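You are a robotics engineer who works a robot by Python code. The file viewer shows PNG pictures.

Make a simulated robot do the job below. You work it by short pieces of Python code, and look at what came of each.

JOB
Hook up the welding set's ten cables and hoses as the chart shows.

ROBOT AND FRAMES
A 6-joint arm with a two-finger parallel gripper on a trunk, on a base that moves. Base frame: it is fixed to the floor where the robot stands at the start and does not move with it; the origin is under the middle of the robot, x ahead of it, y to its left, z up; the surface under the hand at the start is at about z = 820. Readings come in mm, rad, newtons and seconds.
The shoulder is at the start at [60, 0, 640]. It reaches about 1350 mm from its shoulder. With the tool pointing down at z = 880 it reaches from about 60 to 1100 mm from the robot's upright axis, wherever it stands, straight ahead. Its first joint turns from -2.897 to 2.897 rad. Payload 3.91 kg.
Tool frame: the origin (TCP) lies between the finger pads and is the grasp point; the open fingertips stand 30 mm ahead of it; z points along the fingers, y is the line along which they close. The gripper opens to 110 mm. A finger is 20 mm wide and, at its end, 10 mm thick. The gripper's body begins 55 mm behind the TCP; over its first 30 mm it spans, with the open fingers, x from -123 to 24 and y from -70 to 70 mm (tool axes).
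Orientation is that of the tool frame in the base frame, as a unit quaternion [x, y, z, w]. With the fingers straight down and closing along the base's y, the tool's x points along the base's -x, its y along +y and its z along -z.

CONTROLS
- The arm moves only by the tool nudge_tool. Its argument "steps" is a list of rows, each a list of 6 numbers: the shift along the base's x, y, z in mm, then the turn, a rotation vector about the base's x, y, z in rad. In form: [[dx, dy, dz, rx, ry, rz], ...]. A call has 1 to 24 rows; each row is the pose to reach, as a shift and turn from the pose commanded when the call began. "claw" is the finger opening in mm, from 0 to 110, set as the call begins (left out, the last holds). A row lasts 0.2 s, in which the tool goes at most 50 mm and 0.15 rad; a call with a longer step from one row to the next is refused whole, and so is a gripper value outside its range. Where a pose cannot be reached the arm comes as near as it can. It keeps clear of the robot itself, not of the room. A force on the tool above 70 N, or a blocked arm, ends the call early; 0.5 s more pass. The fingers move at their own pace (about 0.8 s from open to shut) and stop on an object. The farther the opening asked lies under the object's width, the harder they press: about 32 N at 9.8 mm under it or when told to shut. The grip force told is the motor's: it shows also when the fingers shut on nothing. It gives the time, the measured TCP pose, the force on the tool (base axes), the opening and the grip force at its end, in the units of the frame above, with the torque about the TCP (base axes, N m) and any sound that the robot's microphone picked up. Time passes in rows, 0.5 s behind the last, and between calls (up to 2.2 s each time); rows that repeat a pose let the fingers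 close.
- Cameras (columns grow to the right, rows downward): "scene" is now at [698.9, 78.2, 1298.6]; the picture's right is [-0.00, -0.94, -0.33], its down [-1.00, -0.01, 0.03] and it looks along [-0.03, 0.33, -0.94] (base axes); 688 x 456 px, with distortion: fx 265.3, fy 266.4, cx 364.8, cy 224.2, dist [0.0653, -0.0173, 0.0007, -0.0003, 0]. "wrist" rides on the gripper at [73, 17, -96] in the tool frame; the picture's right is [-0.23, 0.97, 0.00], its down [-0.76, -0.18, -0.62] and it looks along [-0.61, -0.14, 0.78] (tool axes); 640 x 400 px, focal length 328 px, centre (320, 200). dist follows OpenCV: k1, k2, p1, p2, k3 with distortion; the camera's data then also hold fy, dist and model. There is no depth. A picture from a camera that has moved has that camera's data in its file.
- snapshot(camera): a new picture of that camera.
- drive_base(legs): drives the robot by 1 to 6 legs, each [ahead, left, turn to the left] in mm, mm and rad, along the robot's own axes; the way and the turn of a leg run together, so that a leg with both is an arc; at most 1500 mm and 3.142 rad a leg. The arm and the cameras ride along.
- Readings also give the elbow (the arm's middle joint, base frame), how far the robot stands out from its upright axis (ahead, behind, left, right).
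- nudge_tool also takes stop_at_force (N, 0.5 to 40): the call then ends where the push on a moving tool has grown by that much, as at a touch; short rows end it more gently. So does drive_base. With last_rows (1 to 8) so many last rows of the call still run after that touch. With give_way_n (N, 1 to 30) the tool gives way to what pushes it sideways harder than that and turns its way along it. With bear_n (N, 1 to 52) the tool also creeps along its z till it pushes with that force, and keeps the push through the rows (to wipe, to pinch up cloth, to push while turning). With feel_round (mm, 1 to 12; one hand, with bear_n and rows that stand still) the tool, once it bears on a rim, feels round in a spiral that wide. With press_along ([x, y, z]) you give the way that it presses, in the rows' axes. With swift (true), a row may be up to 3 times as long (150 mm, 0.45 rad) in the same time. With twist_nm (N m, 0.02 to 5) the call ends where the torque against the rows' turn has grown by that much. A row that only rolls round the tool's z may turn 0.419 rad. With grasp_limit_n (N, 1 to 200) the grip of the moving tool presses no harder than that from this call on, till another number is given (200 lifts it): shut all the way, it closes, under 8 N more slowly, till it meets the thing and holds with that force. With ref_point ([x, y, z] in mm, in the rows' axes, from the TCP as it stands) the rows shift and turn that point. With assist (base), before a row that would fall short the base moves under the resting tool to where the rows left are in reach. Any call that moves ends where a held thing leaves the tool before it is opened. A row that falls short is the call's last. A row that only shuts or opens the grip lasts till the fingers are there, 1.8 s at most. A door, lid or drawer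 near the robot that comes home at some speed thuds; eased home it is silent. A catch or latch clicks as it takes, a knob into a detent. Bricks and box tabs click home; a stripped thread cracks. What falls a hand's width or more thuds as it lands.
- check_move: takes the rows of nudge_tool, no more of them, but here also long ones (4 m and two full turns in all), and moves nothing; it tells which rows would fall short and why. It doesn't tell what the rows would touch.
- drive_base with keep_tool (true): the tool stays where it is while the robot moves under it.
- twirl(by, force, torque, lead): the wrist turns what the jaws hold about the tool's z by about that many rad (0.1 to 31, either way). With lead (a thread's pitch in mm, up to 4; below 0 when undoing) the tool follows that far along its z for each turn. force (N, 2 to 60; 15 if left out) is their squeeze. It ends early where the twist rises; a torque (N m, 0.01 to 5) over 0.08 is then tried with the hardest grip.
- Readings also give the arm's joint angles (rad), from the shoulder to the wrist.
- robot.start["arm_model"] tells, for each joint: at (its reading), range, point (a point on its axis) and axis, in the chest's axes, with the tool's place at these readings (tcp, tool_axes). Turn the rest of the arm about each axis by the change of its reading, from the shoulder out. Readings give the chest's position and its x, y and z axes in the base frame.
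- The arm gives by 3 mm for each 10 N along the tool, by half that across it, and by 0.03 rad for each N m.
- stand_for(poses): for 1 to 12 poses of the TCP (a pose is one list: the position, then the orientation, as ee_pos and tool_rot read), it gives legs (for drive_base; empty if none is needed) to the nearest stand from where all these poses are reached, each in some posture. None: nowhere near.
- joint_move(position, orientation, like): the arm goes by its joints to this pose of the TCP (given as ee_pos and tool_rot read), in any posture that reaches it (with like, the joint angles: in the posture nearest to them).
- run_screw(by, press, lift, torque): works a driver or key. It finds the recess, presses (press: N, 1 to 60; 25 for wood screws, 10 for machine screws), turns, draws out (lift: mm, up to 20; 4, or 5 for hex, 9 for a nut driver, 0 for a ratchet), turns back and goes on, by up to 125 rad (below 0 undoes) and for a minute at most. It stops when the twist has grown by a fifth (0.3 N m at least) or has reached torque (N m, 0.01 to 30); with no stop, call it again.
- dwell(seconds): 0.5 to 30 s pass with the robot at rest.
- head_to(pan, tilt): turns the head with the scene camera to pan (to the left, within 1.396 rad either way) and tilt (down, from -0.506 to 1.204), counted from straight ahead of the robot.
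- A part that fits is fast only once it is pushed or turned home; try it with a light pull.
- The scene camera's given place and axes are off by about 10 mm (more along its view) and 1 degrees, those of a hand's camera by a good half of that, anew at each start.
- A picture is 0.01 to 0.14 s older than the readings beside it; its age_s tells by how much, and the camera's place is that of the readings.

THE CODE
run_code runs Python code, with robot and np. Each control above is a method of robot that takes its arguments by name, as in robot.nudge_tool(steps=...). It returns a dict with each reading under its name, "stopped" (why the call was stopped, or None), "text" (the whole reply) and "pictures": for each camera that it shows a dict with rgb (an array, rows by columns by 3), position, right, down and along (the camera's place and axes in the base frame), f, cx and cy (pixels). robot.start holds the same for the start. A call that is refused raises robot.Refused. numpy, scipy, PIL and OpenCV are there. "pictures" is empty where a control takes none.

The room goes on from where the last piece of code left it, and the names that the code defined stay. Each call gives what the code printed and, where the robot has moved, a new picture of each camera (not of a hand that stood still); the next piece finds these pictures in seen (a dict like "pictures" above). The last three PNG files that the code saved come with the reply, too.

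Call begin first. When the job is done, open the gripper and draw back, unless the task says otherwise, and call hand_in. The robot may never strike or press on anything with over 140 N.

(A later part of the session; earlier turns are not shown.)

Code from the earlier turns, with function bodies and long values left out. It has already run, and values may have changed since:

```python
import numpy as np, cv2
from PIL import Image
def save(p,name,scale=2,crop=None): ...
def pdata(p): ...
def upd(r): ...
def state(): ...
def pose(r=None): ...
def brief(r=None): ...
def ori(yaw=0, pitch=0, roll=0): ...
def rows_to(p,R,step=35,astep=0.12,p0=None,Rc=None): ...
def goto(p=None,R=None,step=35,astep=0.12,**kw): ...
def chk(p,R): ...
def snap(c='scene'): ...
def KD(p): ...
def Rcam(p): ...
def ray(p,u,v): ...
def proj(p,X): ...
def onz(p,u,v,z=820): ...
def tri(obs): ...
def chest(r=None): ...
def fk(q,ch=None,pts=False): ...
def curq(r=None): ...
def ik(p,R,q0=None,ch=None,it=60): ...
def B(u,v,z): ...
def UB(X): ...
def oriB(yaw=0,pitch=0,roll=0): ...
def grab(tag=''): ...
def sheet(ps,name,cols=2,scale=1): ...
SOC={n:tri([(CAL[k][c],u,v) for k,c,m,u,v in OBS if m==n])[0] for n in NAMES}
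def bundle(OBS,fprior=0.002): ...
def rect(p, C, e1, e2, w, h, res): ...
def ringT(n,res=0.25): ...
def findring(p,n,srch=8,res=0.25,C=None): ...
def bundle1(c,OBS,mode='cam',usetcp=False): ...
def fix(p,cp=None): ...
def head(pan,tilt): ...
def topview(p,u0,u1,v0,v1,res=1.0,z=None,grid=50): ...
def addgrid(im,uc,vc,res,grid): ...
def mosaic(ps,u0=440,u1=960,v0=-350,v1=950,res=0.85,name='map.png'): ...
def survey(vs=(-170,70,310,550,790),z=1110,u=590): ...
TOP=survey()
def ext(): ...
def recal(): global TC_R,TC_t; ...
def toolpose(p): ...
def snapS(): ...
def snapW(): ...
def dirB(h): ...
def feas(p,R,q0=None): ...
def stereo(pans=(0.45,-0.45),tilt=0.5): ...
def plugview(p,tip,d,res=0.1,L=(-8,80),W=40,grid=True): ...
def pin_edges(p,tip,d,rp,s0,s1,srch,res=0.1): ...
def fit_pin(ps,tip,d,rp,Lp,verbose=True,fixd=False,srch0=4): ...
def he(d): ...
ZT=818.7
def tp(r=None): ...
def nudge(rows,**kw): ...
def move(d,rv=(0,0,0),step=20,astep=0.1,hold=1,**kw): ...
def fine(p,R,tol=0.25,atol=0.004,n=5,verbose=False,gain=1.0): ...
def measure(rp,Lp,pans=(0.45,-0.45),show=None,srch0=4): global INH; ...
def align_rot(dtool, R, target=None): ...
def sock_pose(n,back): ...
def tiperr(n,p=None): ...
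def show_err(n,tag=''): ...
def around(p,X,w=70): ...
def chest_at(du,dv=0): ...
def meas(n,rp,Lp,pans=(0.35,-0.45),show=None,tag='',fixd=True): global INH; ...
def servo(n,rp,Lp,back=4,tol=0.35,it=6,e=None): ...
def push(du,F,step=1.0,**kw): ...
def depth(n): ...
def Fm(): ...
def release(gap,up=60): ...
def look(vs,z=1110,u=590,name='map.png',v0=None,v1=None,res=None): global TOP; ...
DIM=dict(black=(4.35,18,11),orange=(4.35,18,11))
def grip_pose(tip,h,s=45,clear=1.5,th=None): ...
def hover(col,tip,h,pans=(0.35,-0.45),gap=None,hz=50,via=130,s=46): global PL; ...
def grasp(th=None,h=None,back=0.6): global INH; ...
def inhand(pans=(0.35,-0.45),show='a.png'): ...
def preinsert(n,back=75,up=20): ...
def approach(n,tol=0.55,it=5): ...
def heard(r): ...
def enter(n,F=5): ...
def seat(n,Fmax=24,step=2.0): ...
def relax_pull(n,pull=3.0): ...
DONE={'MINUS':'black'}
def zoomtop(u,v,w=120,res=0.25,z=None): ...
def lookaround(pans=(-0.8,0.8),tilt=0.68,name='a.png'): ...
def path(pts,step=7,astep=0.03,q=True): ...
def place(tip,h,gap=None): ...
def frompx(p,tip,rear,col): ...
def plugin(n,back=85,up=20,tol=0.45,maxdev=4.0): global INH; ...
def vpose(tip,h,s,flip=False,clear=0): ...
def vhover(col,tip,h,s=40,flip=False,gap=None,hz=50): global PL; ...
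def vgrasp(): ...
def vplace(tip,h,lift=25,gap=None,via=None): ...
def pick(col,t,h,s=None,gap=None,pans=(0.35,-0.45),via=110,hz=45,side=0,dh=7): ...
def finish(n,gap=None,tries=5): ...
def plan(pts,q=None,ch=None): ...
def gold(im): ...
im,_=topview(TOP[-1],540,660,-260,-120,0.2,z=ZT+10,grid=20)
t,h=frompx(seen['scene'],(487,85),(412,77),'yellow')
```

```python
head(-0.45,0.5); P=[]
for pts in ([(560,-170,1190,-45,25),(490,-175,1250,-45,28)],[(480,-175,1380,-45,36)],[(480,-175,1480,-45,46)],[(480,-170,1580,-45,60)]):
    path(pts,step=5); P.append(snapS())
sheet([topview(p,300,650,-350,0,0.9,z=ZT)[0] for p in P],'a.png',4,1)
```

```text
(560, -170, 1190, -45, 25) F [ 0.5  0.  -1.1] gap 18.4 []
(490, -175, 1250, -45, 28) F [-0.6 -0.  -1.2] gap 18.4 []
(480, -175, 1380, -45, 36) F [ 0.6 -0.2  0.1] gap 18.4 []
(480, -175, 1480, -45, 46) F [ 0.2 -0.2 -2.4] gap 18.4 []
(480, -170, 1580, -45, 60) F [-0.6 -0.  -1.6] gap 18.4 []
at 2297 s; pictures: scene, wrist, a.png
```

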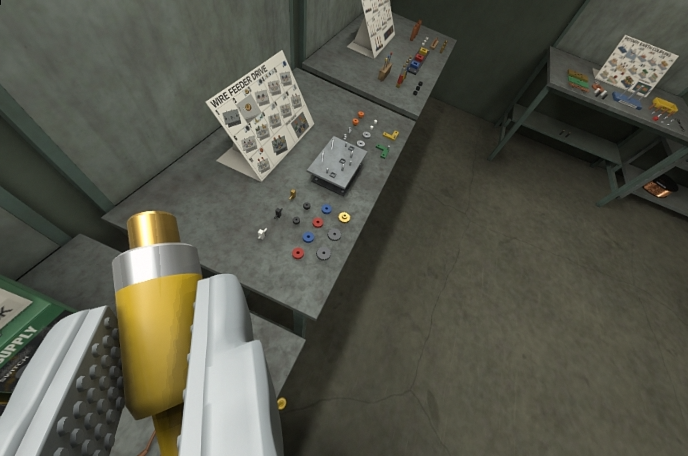

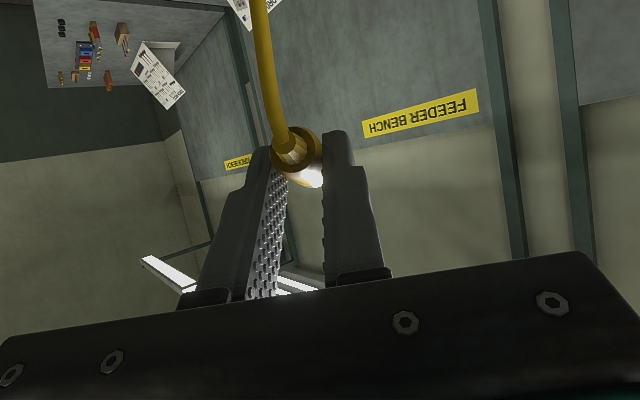

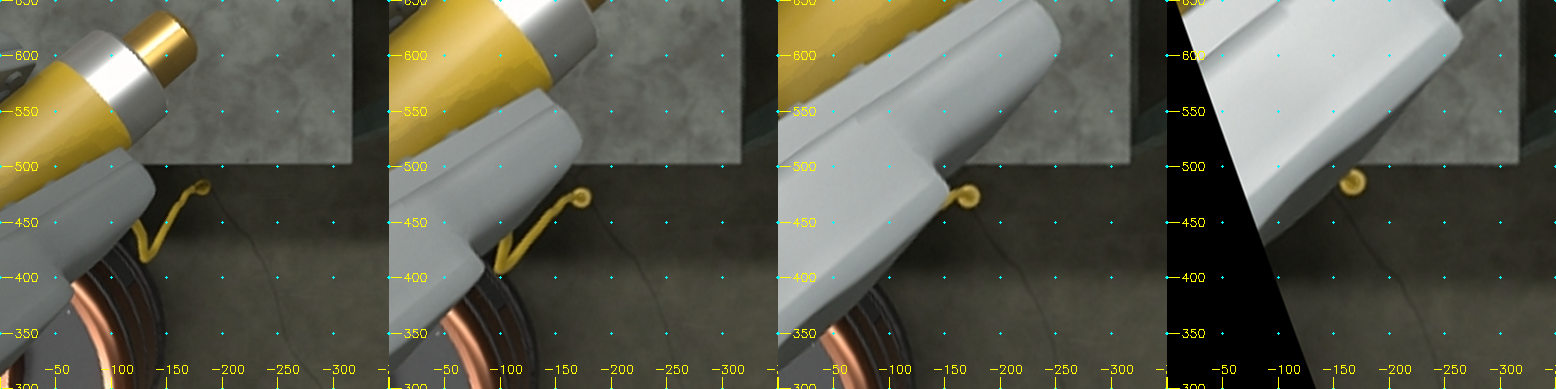

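```python
head(0,0.5)
path([(500,-130,1650,-30,75),(580,100,1660,-10,80),(600,400,1660,0,80)],step=8)
r=upd(robot.drive_base(legs=[[0,200,0]],keep_tool=True)); print(UB([*r['robot x, y, heading'][:2],0]),r['stopped'])
path([(680,570,1650,0,82),(795,575,1600,0,78)],step=6); robot.dwell(seconds=3)
path([(800,575,1540,0,66),(795,572,1480,0,56),(750,560,1410,0,48),(710,530,1320,0,40),(700,480,1220,0,36)],step=6)
P=lookaround((0.35,0.8),0.55)
```

```text
(500, -130, 1650, -30, 75) F [ 0.6  0.3 -0.4] gap 18.4 []
(580, 100, 1660, -10, 80) F [ 0.2 -0.3 -0.4] gap 18.4 []
(600, 400, 1660, 0, 80) F [-0.2 -0.4 -0.7] gap 18.4 []
[133.206 460.077   0.   ] None
(680, 570, 1650, 0, 82) F [-0.5  1.  -1. ] gap 18.3 []
(795, 575, 1600, 0, 78) F [ 1.   0.5 -0.2] gap 18.3 []
(800, 575, 1540, 0, 66) F [-0.3  0.8 -0.5] gap 18.3 []
(795, 572, 1480, 0, 56) F [-0.3  0.2 -0.2] gap 18.3 []
(750, 560, 1410, 0, 48) F [-0.7  0.3 -0.7] gap 18.3 []
(710, 530, 1320, 0, 40) F [ 0.1 -0.  -0.8] gap 18.3 []
(700, 480, 1220, 0, 36) F [ 0.2  0.2 -0.5] gap 18.3 []
at 2366 s; pictures: scene, wrist, a.png
```

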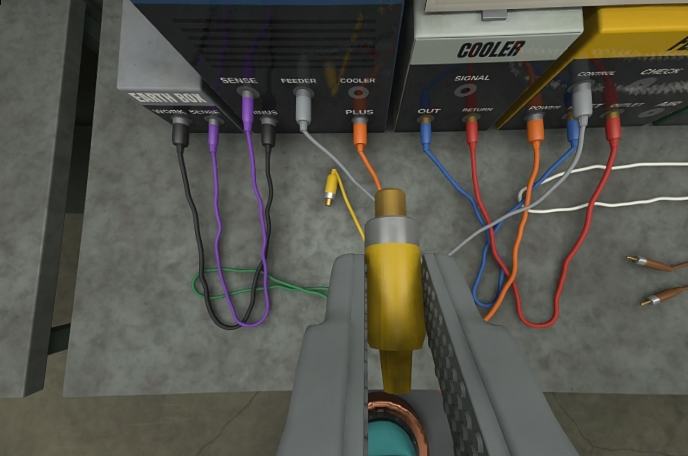

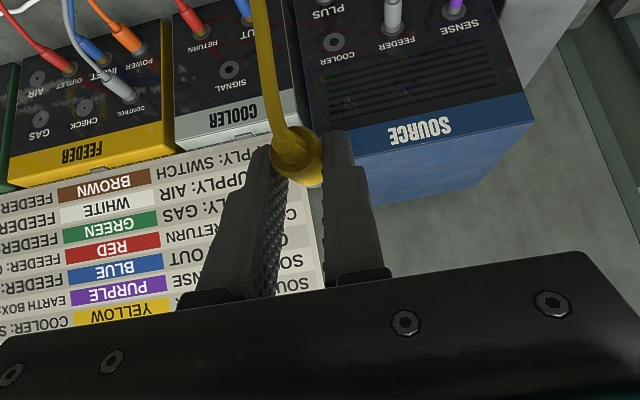

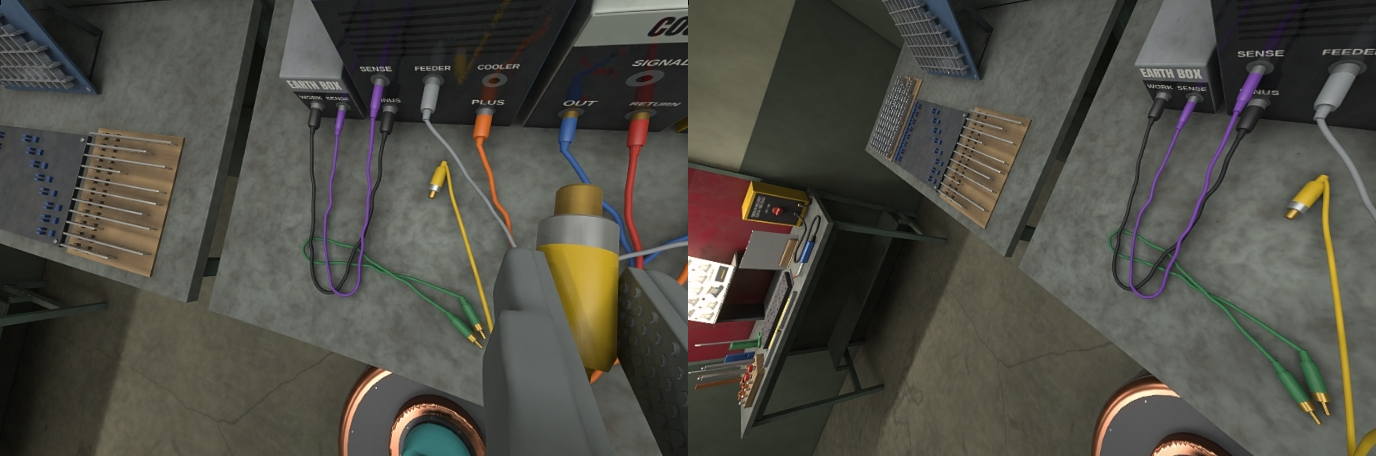

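```python
path([(700,420,1120,0,40),(750,365,1020,0,45)],step=6)
if plugin('SIGNAL',back=90,up=10,tol=0.6,maxdev=5):
    move(B(-70,0,30)); look([440,600],z=1130,u=600,v0=230,v1=800)
```

```text
(700, 420, 1120, 0, 40) F [ 0.1 -0.8 -0.8] gap 18.3 []
(750, 365, 1020, 0, 45) F [ 0.2  0.9 -0.7] gap 18.3 []
feasible True [ 0.22 -0.19  2.08  0.35  0.47 -0.47]
pos [731.5, 477.4, 973.4] rot [-0.071, 0.915, 0.032, 0.396] F [0.7, -1.7, 0.1] M [-0.01, 0.01, -0.01] gap 18.3 gf 32.3 stop None q [0.227, -0.202, 0.0, 2.068, 0.346, 0.49, -0.456] {}
pin tip [848.65 357.1  952.76] head -0.3 elev -1.3 res 0.03 w [11.65, 11.68, 11.58] n [9, 8, 9]
in hand [-19.86   0.31  51.66] [-0.667 -0.004  0.745]
dir dev 1.2
 SIGNAL tip-sock [-14.74  -0.06   0.43] ang -0.3 -0.2 inhand [-20.3   0.7  51.8] F [-1.1  0.8 -0.7]
 SIGNAL tip-sock [-3.67 -0.89  0.81] ang -0.3 -0.2 inhand [-20.3   0.8  51.7] F [-0.   0.6 -0.3]
 SIGNAL tip-sock [-3.68  0.41 -0.04] ang -0.2 -0.2 inhand [-20.3   0.3  51.8] F [ 0.1 -0.  -0.7]
STOPPED: stopped in row 13: the force on the tool changed by as much as was asked; the commanded pose now lies on the row's line, as far along as the tool got
enter: depth [5.8 0.1 0.3] F [3.7 0.3 0.2] []
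seat 6.1/5N 6.4/7N 7.4/10N 8.4/14N 11.8/10N['heard: snap'] 12.4/12N 12.5/18N lat [0.2 0.4] F [-17.8  -1.8  -0.1]
pull [ 3.6 -2.1  1.2] depth before/after 12.5 12.3
done 13 SIGNAL
at 2427 s; pictures: scene, wrist, a.png, map.png
```

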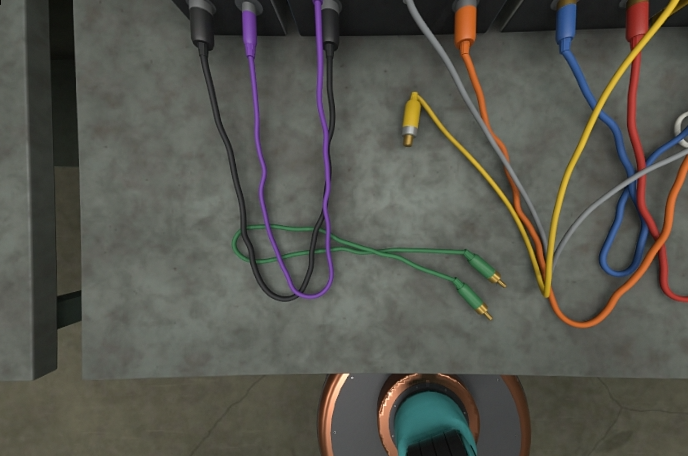

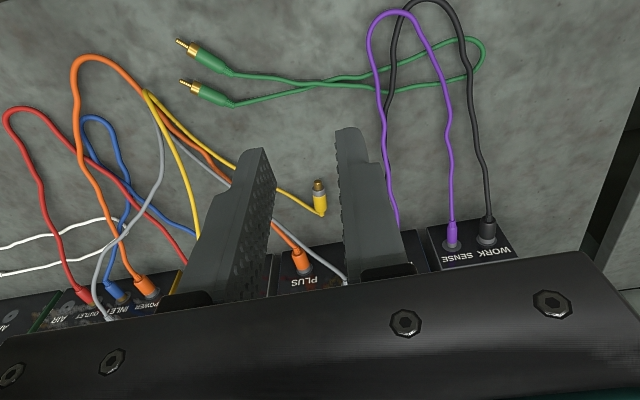

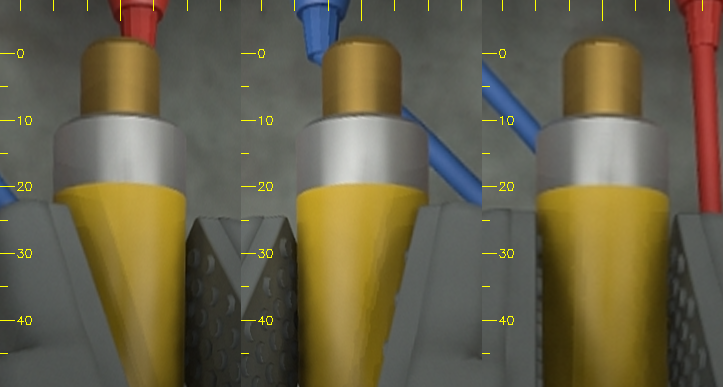

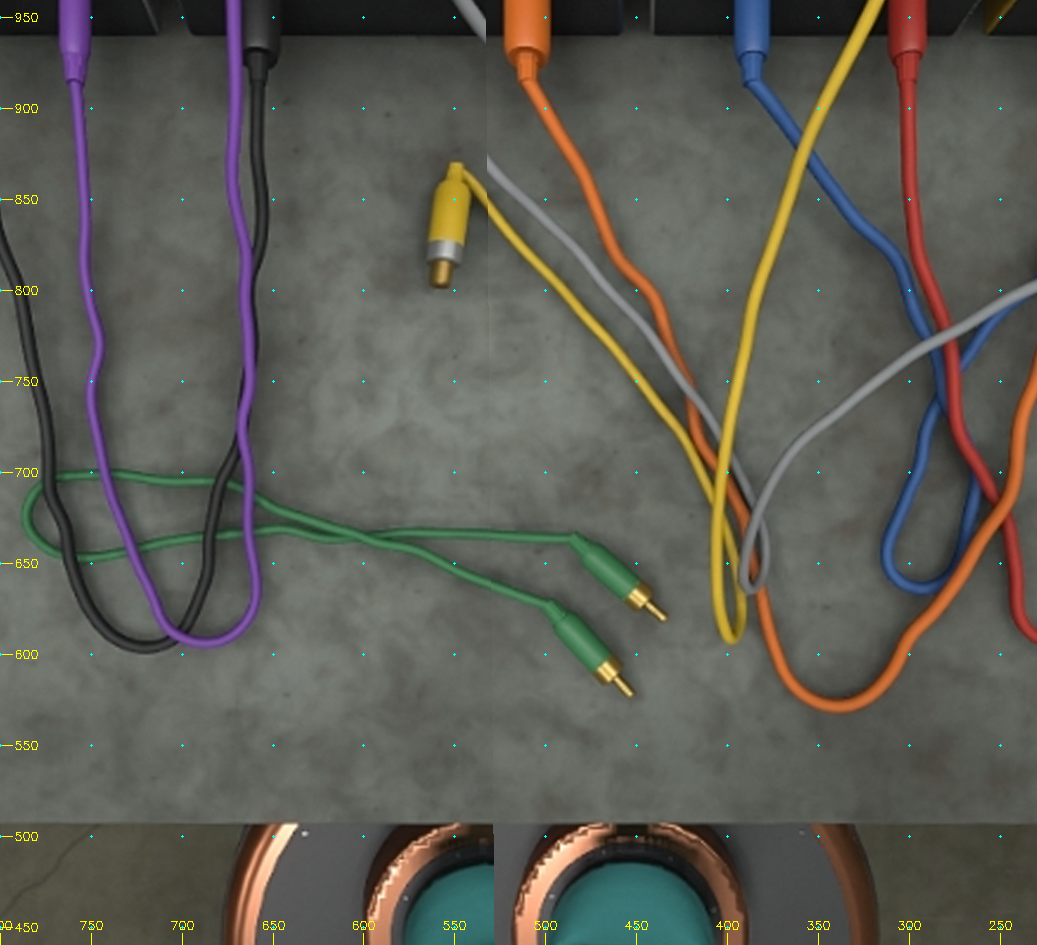

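```python
G=np.array([801,558])+15*np.array([np.cos(np.radians(-8)),np.sin(np.radians(-8))])
p,R=grip_pose(G,-8,0); print(feas(p,R)); head(0,0.5)
goto(p+B(-60,0,120),R,claw=29); goto(p+B(-30,0,40),R,step=10)
PL=dict(col='yellow',tip=B(*G,ZT+10),d=dirB(-8),s=0)
save(plugview(snapS(),B(801,558,ZT+10),dirB(172),0.2,W=60),'a.png',1)
```

```text
(True, array([-0.249, -0.104,  2.225, -0.887,  0.372,  1.13 ]))
at 2432 s; pictures: scene, wrist, a.png
```

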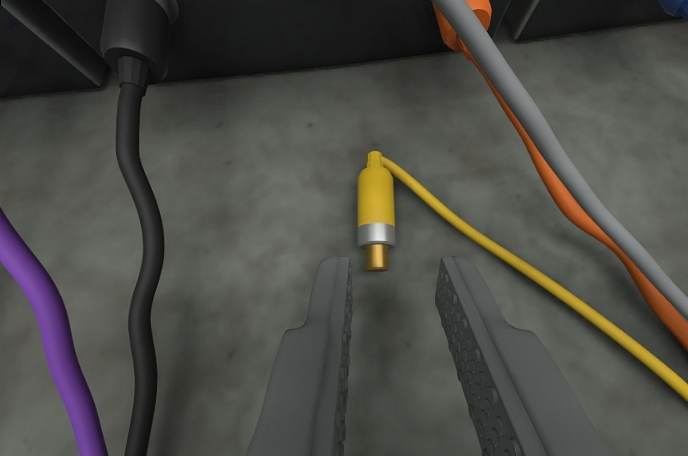

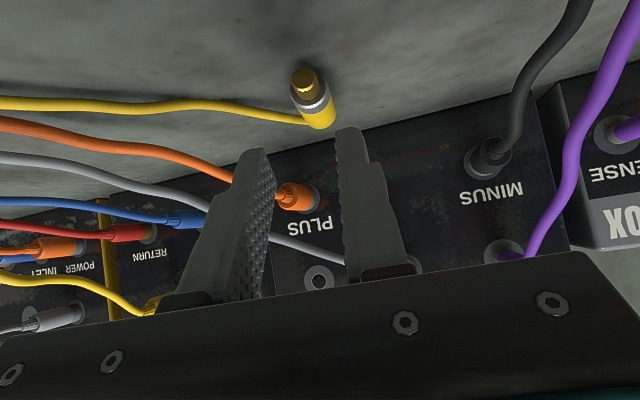

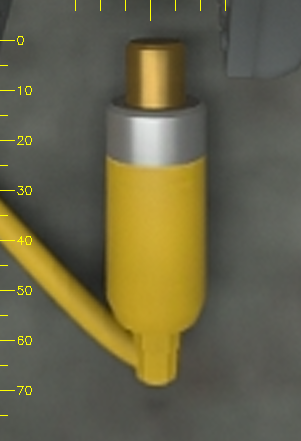

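```python
G=G+np.array([2,0.8]); PL['tip']=B(*G,ZT+10)
grasp(h=-8)
move([0,0,10],step=5); 
p,R=grip_pose((742,566),-25,0); goto(p+[0,0,12],R,step=6,astep=0.04)
x,_=toolpose(snapS()); r=move([0,0,p[2]-3-x[2]],step=2,hold=0,stop_at_force=3); move([0,0,0.6],hold=0)
nudge([[0]*6]*5,claw=30); move([0,0,25],step=6,hold=0); move(B(-40,0,120),step=20)
goto(B(690,540,1060),oriB(0,10))
```

```text
STOPPED: stopped in row 16: the force on the tool changed by as much as was asked; the commanded pose now lies on the row's line, as far along as the tool got
touch dz 1.9 lateral -0.8 F [0.5, -1.9, 1.4]
gap 18.5 gf 31.7 F [-0.1, 0.1, 2.1]
expected in hand [ 4.1  1.4 25.4] [-0.682  0.     0.731]
STOPPED: stopped in row 7: the force on the tool changed by as much as was asked; the commanded pose now lies on the row's line, as far along as the tool got
at 2452 s; pictures: scene, wrist
```

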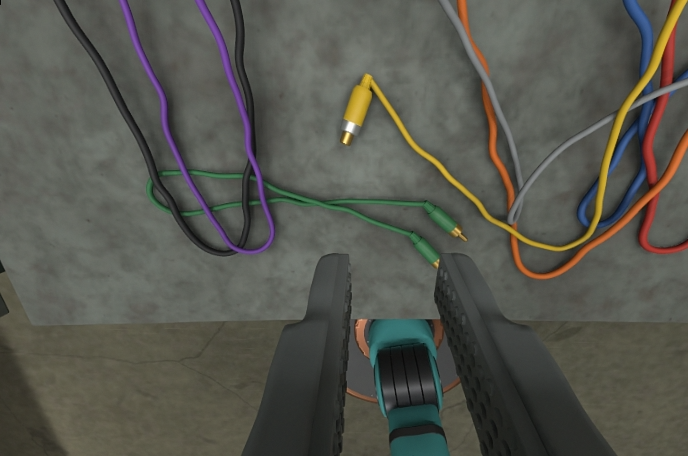

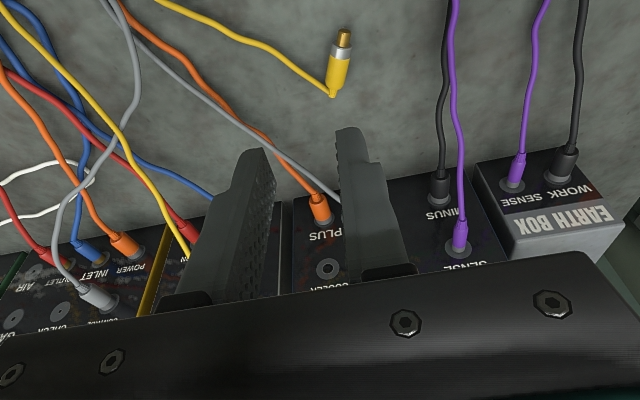

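```python
t,h=frompx(seen['scene'],(344,145),(368.5,74),'yellow')
goto(B(700,560,1060),oriB(90,0)); goto(B(720,570,1050),oriB(h,0))
vhover('yellow',t,h,s=20,flip=False,gap=29,hz=40)
vgrasp()
vplace((770,566),20,lift=20,via=[((705,585),125),((735,590),65)])
goto(B(690,520,1050),oriB(0,10))
```

```text
tip [726.4 572.6 828.7] heading 158.0 len 68.1
(True, array([-0.186, -0.003,  1.992,  0.   ,  1.153, -2.564]))
STOPPED: stopped in row 16: the force on the tool changed by as much as was asked; the commanded pose now lies on the row's line, as far along as the tool got
touch dz 1.1
gap 18.3
STOPPED: stopped in row 12: the force on the tool changed by as much as was asked; the commanded pose now lies on the row's line, as far along as the tool got
place dz 1.8
at 2488 s; pictures: scene, wrist, a.png
```

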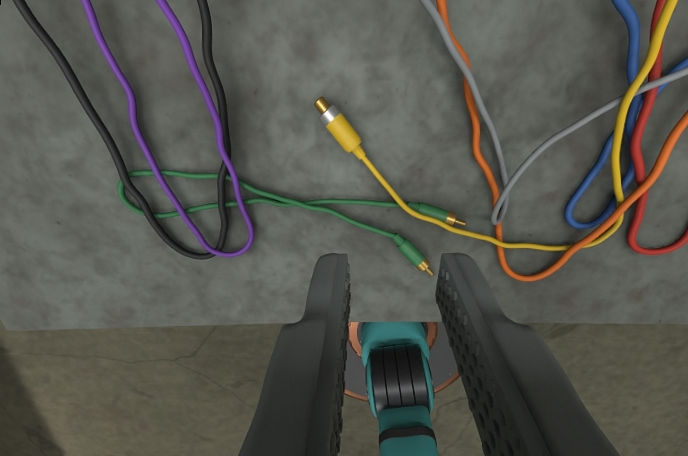

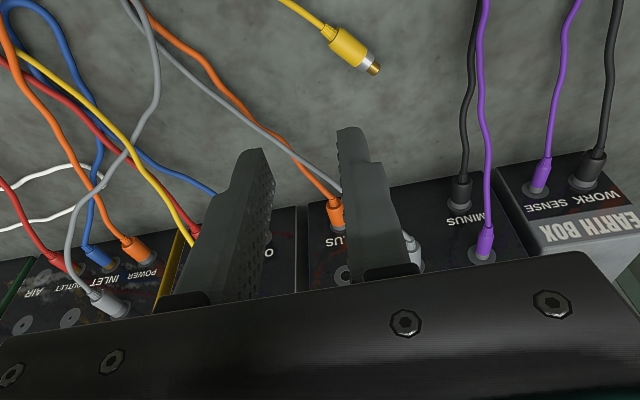

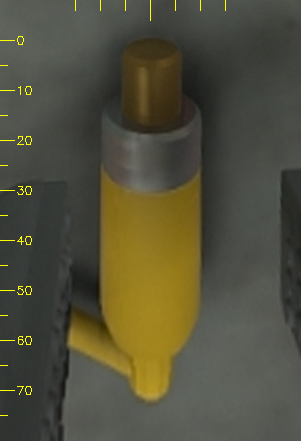

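```python
t,h=frompx(seen['scene'],(318,99),(363,156),'yellow')
pick('yellow',t,h,s=39)
move([0,0,30],step=6); move(B(10,-15,105),step=8)
if plugin('sCOOLER',back=85,up=15,tol=0.6,maxdev=5):
    move(B(-70,0,30)); look([480,200,-100],z=1130,u=600,v0=-330,v1=760)
```

```text
tip [766.7 573.9 828.7] heading 38.8 len 66.2
feasible True [ 0.04 -0.21  2.32  1.01  0.6  -1.45] True [ 0.04 -0.28  2.16  0.78  0.74 -1.17]
pin tip [765.9  574.38 828.56] head 38.6 elev 0.4 res 0.05 w [11.65, 11.56, 11.51] n [11, 11, 12]
STOPPED: stopped in row 16: the force on the tool changed by as much as was asked; the commanded pose now lies on the row's line, as far along as the tool got
touch dz 1.6 lateral 0.2 F [-0.4, -0.3, 0.4]
gap 18.1 gf 31.9 F [-0.1, -0.5, 0.7]
expected in hand [-22.5   1.4  53.1] [-0.682  0.     0.731]
feasible True [-0.09 -0.2   2.09 -0.16  0.44  0.21]
pos [713.1, 620.0, 979.3] rot [-0.073, 0.914, 0.033, 0.398] F [-0.4, -0.2, -0.7] M [0.04, -0.01, 0.03] gap 18.1 gf 31.7 stop None q [-0.082, -0.211, 0.0, 2.066, -0.136, 0.469, 0.182] {}
pin tip [856.8  501.16 958.99] head 0.8 elev -0.1 res 0.04 w [11.67, 11.63, 11.65] n [9, 9, 9]
in hand [-22.29   1.02  53.16] [-0.68   0.01   0.733]
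dir dev 0.6
 sCOOLER tip-sock [-13.34   1.21  -0.63] ang 0.1 0.0 inhand [-22.5   1.1  53.5] F [-0.4  0.5 -0.1]
 sCOOLER tip-sock [-3.52 -0.4  -0.22] ang 0.2 0.1 inhand [-22.7   0.5  53.5] F [-1.7  0.2  0.4]
STOPPED: stopped in row 10: the force on the tool changed by as much as was asked; the commanded pose now lies on the row's line, as far along as the tool got
enter: depth [1.6 0.  0.2] F [-0.   1.8  0.5] []
enter: depth [3.9 0.  0.2] F [-3.3  2.1 -0.7] []
seat 6.1/6N 7.0/10N 8.1/12N 11.3/10N['heard: snap'] 12.5/11N 12.5/17N lat [0.  0.2] F [-16.7  -0.3  -0.3]
pull [4.  1.8 1.4] depth before/after 12.5 12.5
done 14 sCOOLER
at 2562 s; pictures: scene, wrist, a.png, map.png
```

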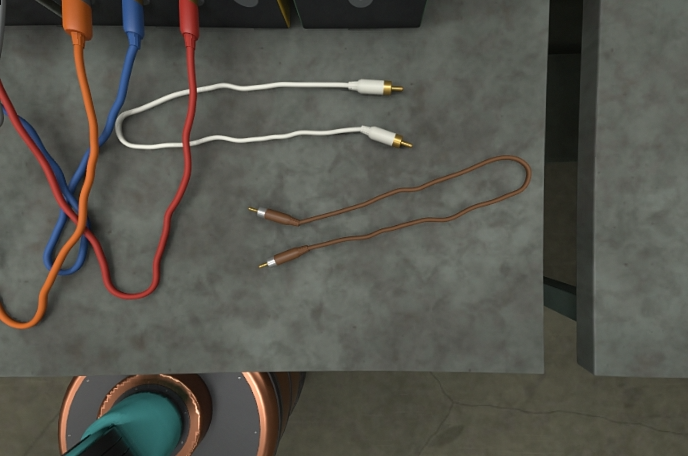

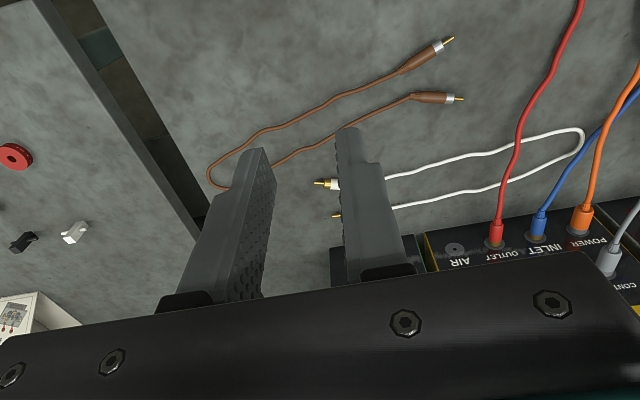

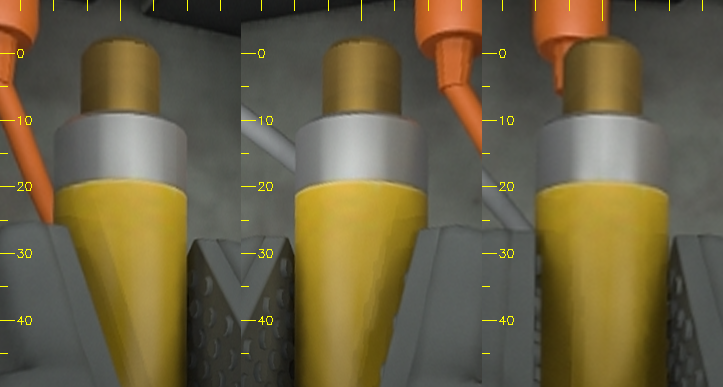

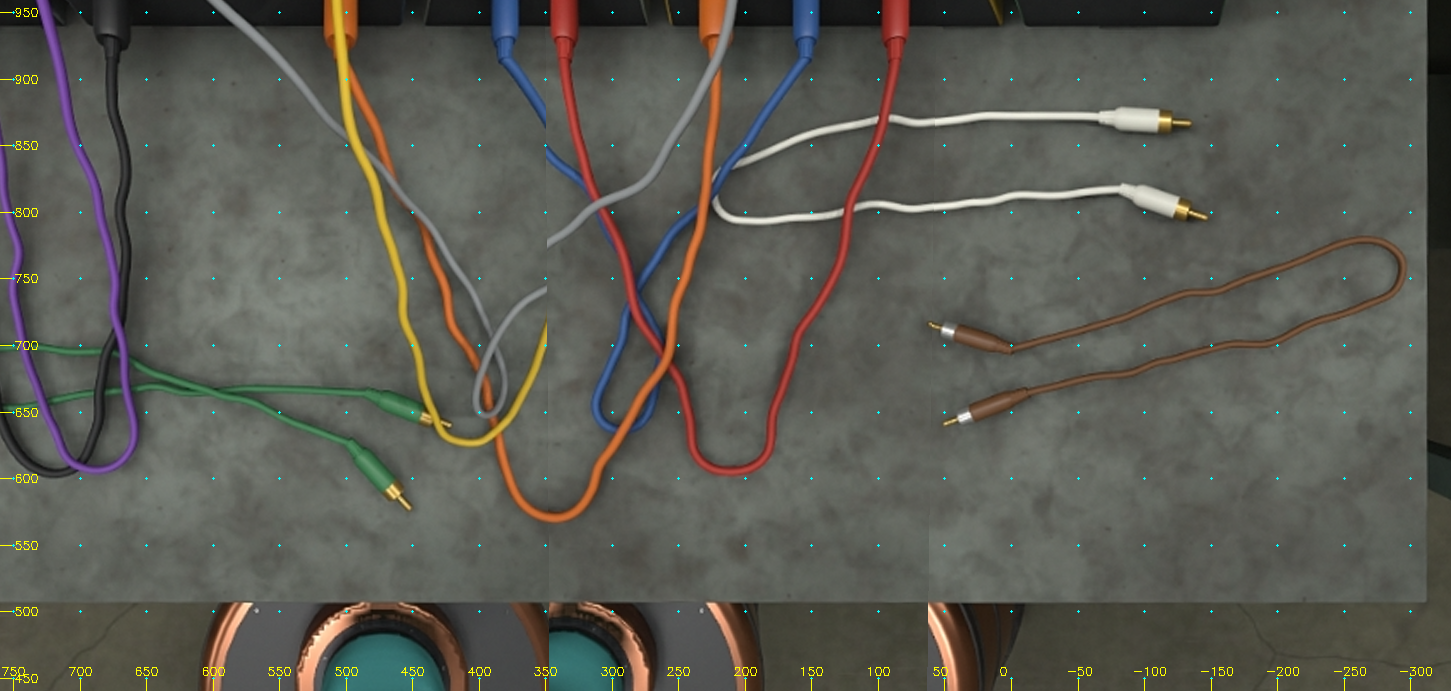

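```python
r=upd(robot.drive_base(legs=[[-30,-330,0]],keep_tool=True)); print(UB([*r['robot x, y, heading'][:2],0]),r['stopped'])
DIM['cable']=(0,0,2.5)
vhover('cable',(694,-115),101,s=0,flip=True,gap=22,hz=35)
```

```text
[106.112 130.943   0.   ] None
(True, array([ 0.448,  0.027,  1.957, -0.001,  1.158,  0.94 ]))
at 2575 s; pictures: scene, wrist, a.png
```

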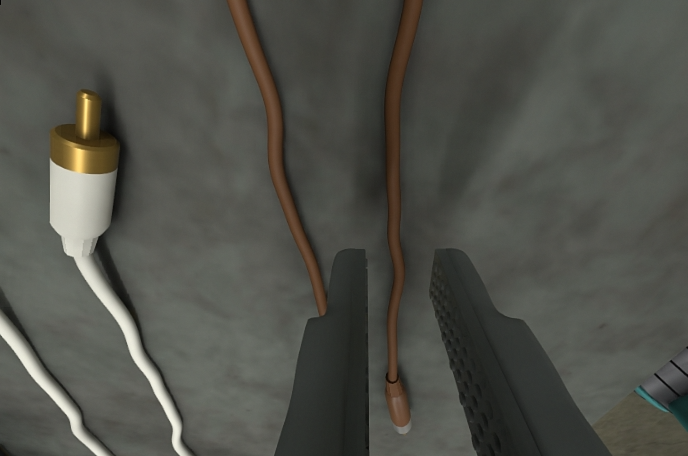

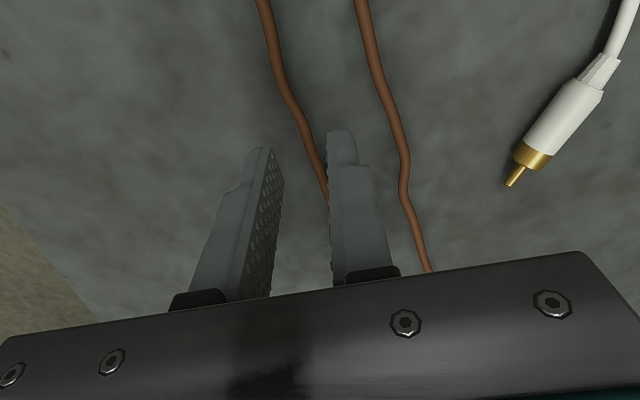

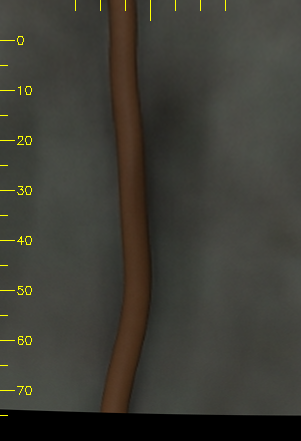

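```python
print(PL)
print(DONE)
p=snapS()
from PIL import Image
Image.fromarray(p['rgb']).save('s.png')
```

```text
{'col': 'cable', 'tip': array([703.45 ,  -4.435, 821.2  ]), 'd': array([-0.343,  0.939,  0.   ]), 's': 0, 'flip': True}
{'MINUS': 'black', 'WORK': 'black', 'eSENSE': 'purple', 'sSENSE': 'purple', 'OUT': 'blue', 'INLET': 'blue', 'OUTLET': 'red', 'RETURN': 'red', 'POWER': 'orange', 'PLUS': 'orange', 'CONTROL': 'grey', 'sFEEDER': 'grey', 'SIGNAL': 'yellow', 'sCOOLER': 'yellow'}
at 2575 s; pictures: s.png
```

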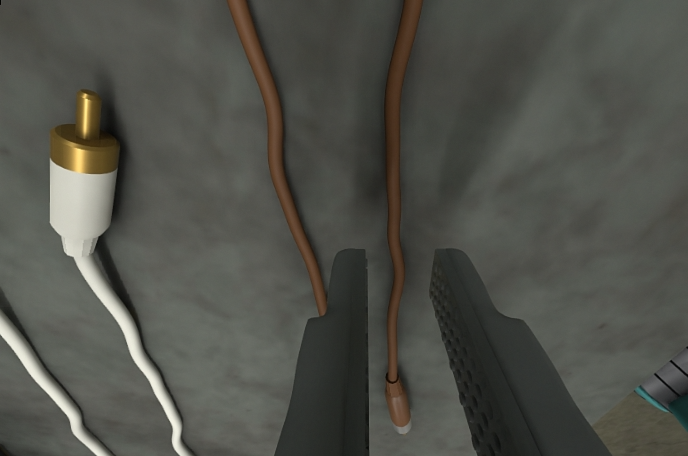

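View /tmp/map.png

```text
The path /tmp/map.png does not exist. Please provide a valid path.
```

```python
import os
print(os.getcwd())
mosaic(TOP,440,960,-400,560,0.7,'map.png')
for k,v in SOC.items(): print(k,UB(v).round(1))
```

```text
/workdir/runs/start0
CHECK [941.9 132.3 943.6]
CONTROL [941.8 207.3 943.7]
INLET [941.8 161.3 868.7]
MINUS [941.8 652.2 868.7]
OUT [941.9 394.3 868.6]
OUTLET [941.7 102.3 868.8]
PLUS [941.8 502.2 868.7]
POWER [941.8 220.3 868.7]
RETURN [941.8 320.2 868.7]
SIGNAL [941.8 357.3 943.6]
SWITCH [941.8 -47.7 943.7]
WORK [941.7 792.2 868.8]
eSENSE [941.7 740.2 868.9]
fAIR [941.7  43.3 868.8]
fGAS [941.8  57.3 943.6]
sAIR [941.8 -82.7 868.7]
sCOOLER [941.9 502.3 943.6]
sFEEDER [941.8 577.3 943.6]
sGAS [ 941.7 -117.6  943.7]
sSENSE [941.8 652.2 943.7]
at 2575 s; pictures: map.png
```

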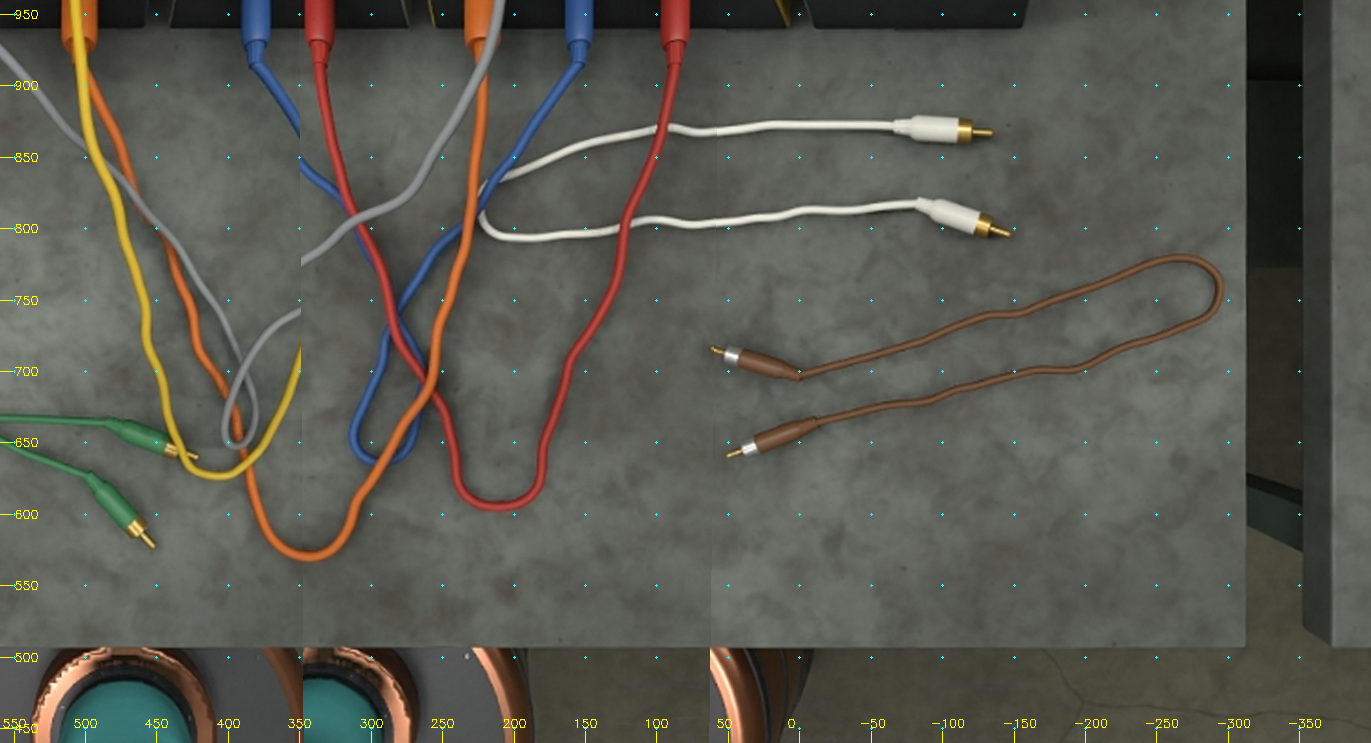

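```python
move([0,0,120],step=20)
x=UB(pose()[0]); print(x)
for y in (-40,0,50,101):
    goto(B(690,-116,x[2]),oriB(y,0))
for t,h in [((620,-116),80),((590,-130),50),((585,-180),25),((600,-225),10),((715,-228),10)]:
    p,R=vpose(t,h,0,False); print(feas(p+[0,0,12],R)[0],end=' ')
vhover('cable',(689,-116),104,s=0,flip=False,gap=22,hz=35)
```

```text
[ 690.487 -112.583 1001.1  ]
True True True True True (True, array([ 0.45 ,  0.023,  1.961, -0.001,  1.158, -2.257]))
at 2586 s; pictures: scene, wrist, a.png
```

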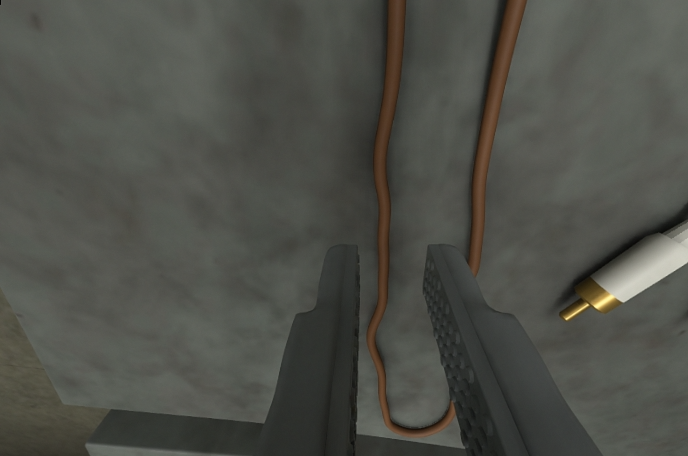

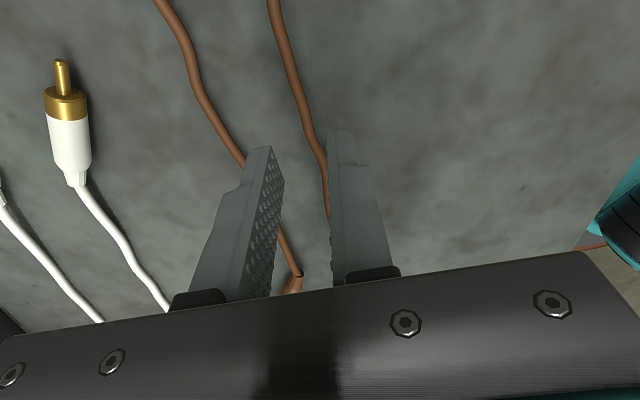

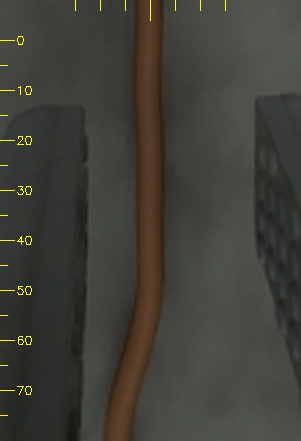

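```python
vgrasp()
move([0,0,8],step=4)
def vgo(t,h,lift=9,step=6,astep=0.05):
    p,R=vpose(t,h,PL['s'],PL['flip']); r=goto(p+[0,0,lift],R,step=step,astep=astep); print(t,h,UB(r['wrist_force']).round(1),r['finger_gap'],r['stopped'])
vgo((630,-112),85)
head(0,-0.1)
```

```text
STOPPED: stopped in row 15: the force on the tool changed by as much as was asked; the commanded pose now lies on the row's line, as far along as the tool got
touch dz 1.5
gap 4.6
(630, -112) 85 [-0.2  0.  -0.7] 4.6 None
at 2598 s; pictures: scene, wrist
```

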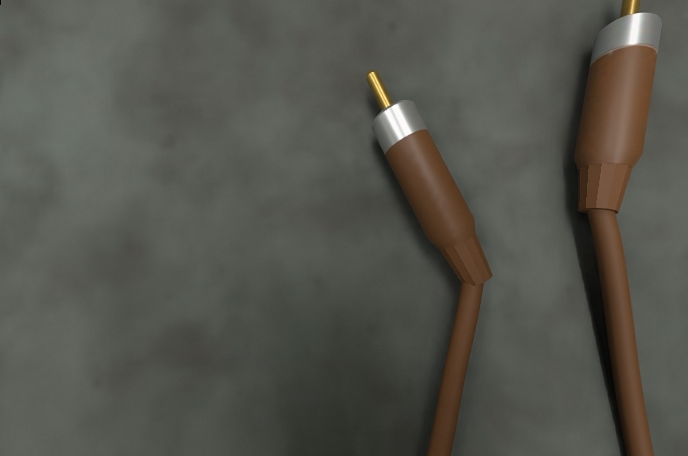

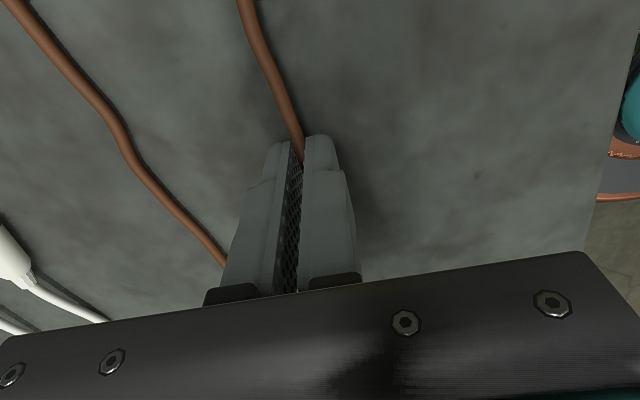

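```python
vgo((595,-125),55)
a=snapS(); head(0,0.5); b=snapS(); sheet([a,b],'a.png',2,0.8)
```

```text
(595, -125) 55 [-0.6 -0.4 -0.3] 4.6 None
at 2602 s; pictures: scene, wrist, a.png
```

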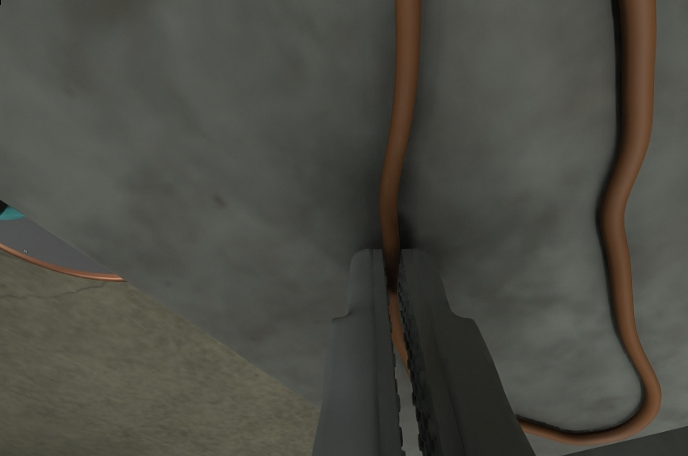

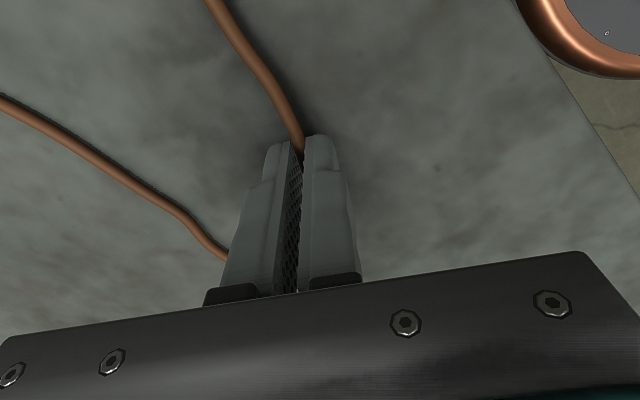

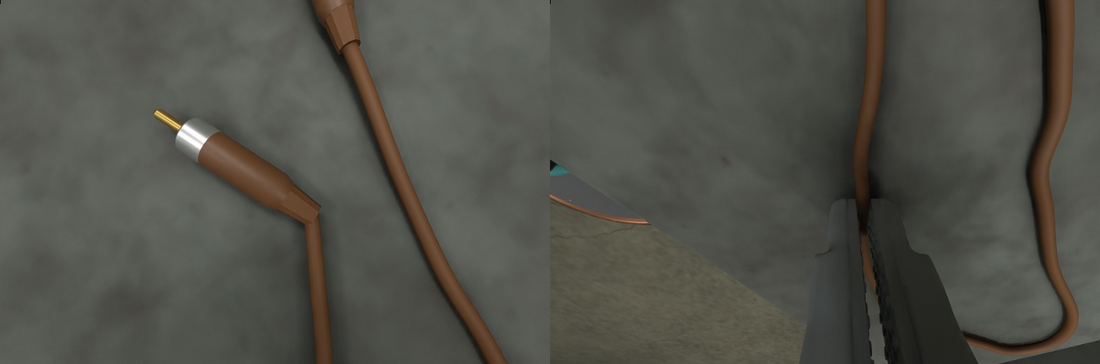

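```python
vgo((590,-170),25)
b=snapS(); head(0,-0.2); a=snapS(); head(0,1.1); c=snapS();head(0,0.5); sheet([a,b,c],'a.png',3,0.7)
```

```text
(590, -170) 25 [-0.7 -0.3 -0.2] 4.6 None
at 2609 s; pictures: scene, wrist, a.png
```

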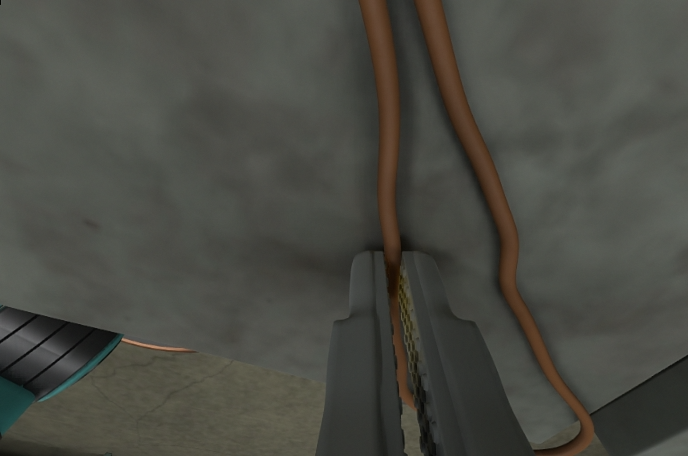

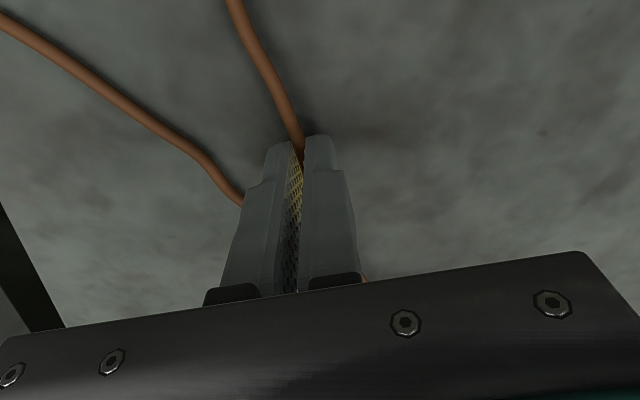

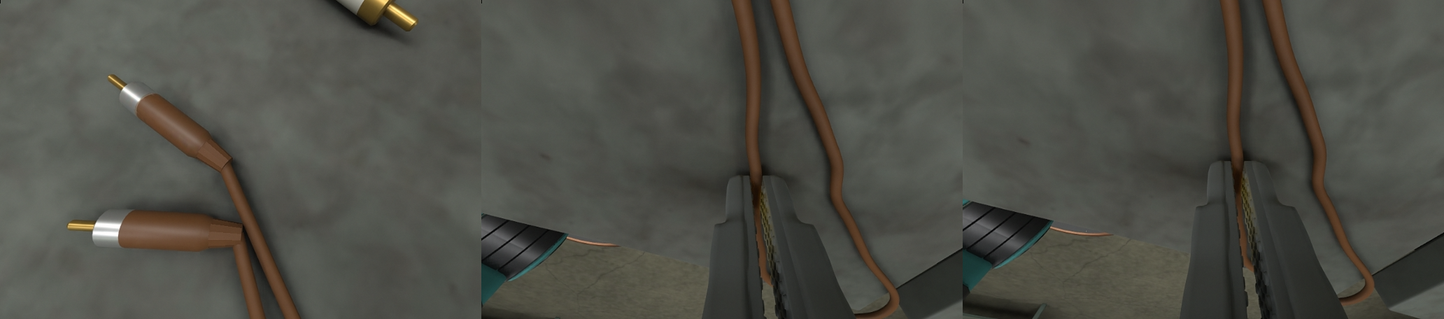

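```python
vgo((605,-235),5)
vgo((650,-245),0)
b=snapS(); head(0,-0.3); a=snapS(); head(0,0.5); sheet([a,b],'a.png',2,0.9)
```

```text
(605, -235) 5 [-1.   0.6  0.3] 4.6 None
(650, -245) 0 [-0.4 -0.3 -0.4] 4.6 None
at 2617 s; pictures: scene, wrist, a.png
```

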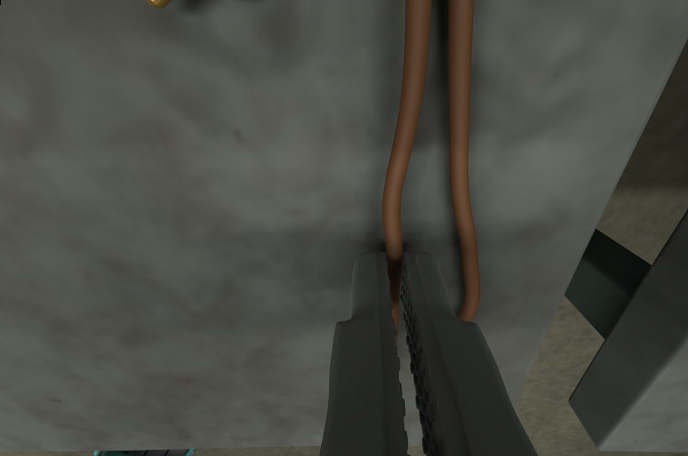

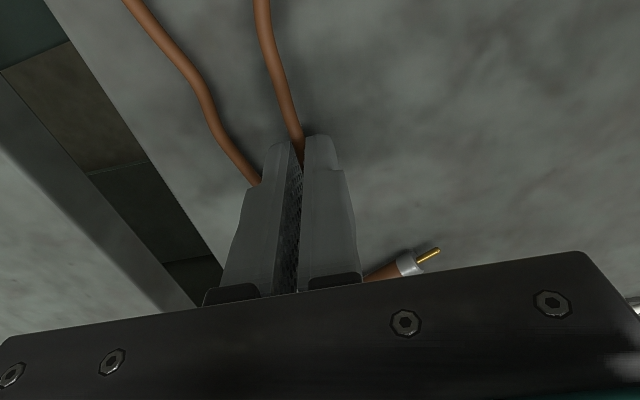

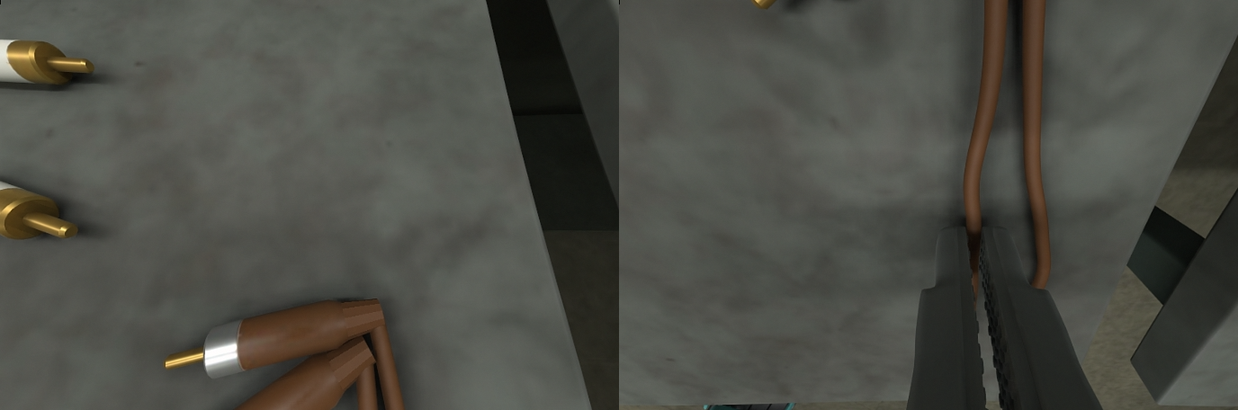

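```python
vgo((770,-250),0)
head(0,-0.1); a=snapS()
vgo((700,-250),0)
head(0,-0.2); b=snapS(); sheet([a,b],'a.png',2,0.9)
```

```text
(770, -250) 0 [-0.8 -0.6 -0.3] 4.6 None
(700, -250) 0 [ 0.2  0.1 -1.1] 4.6 None
at 2627 s; pictures: scene, wrist, a.png
```

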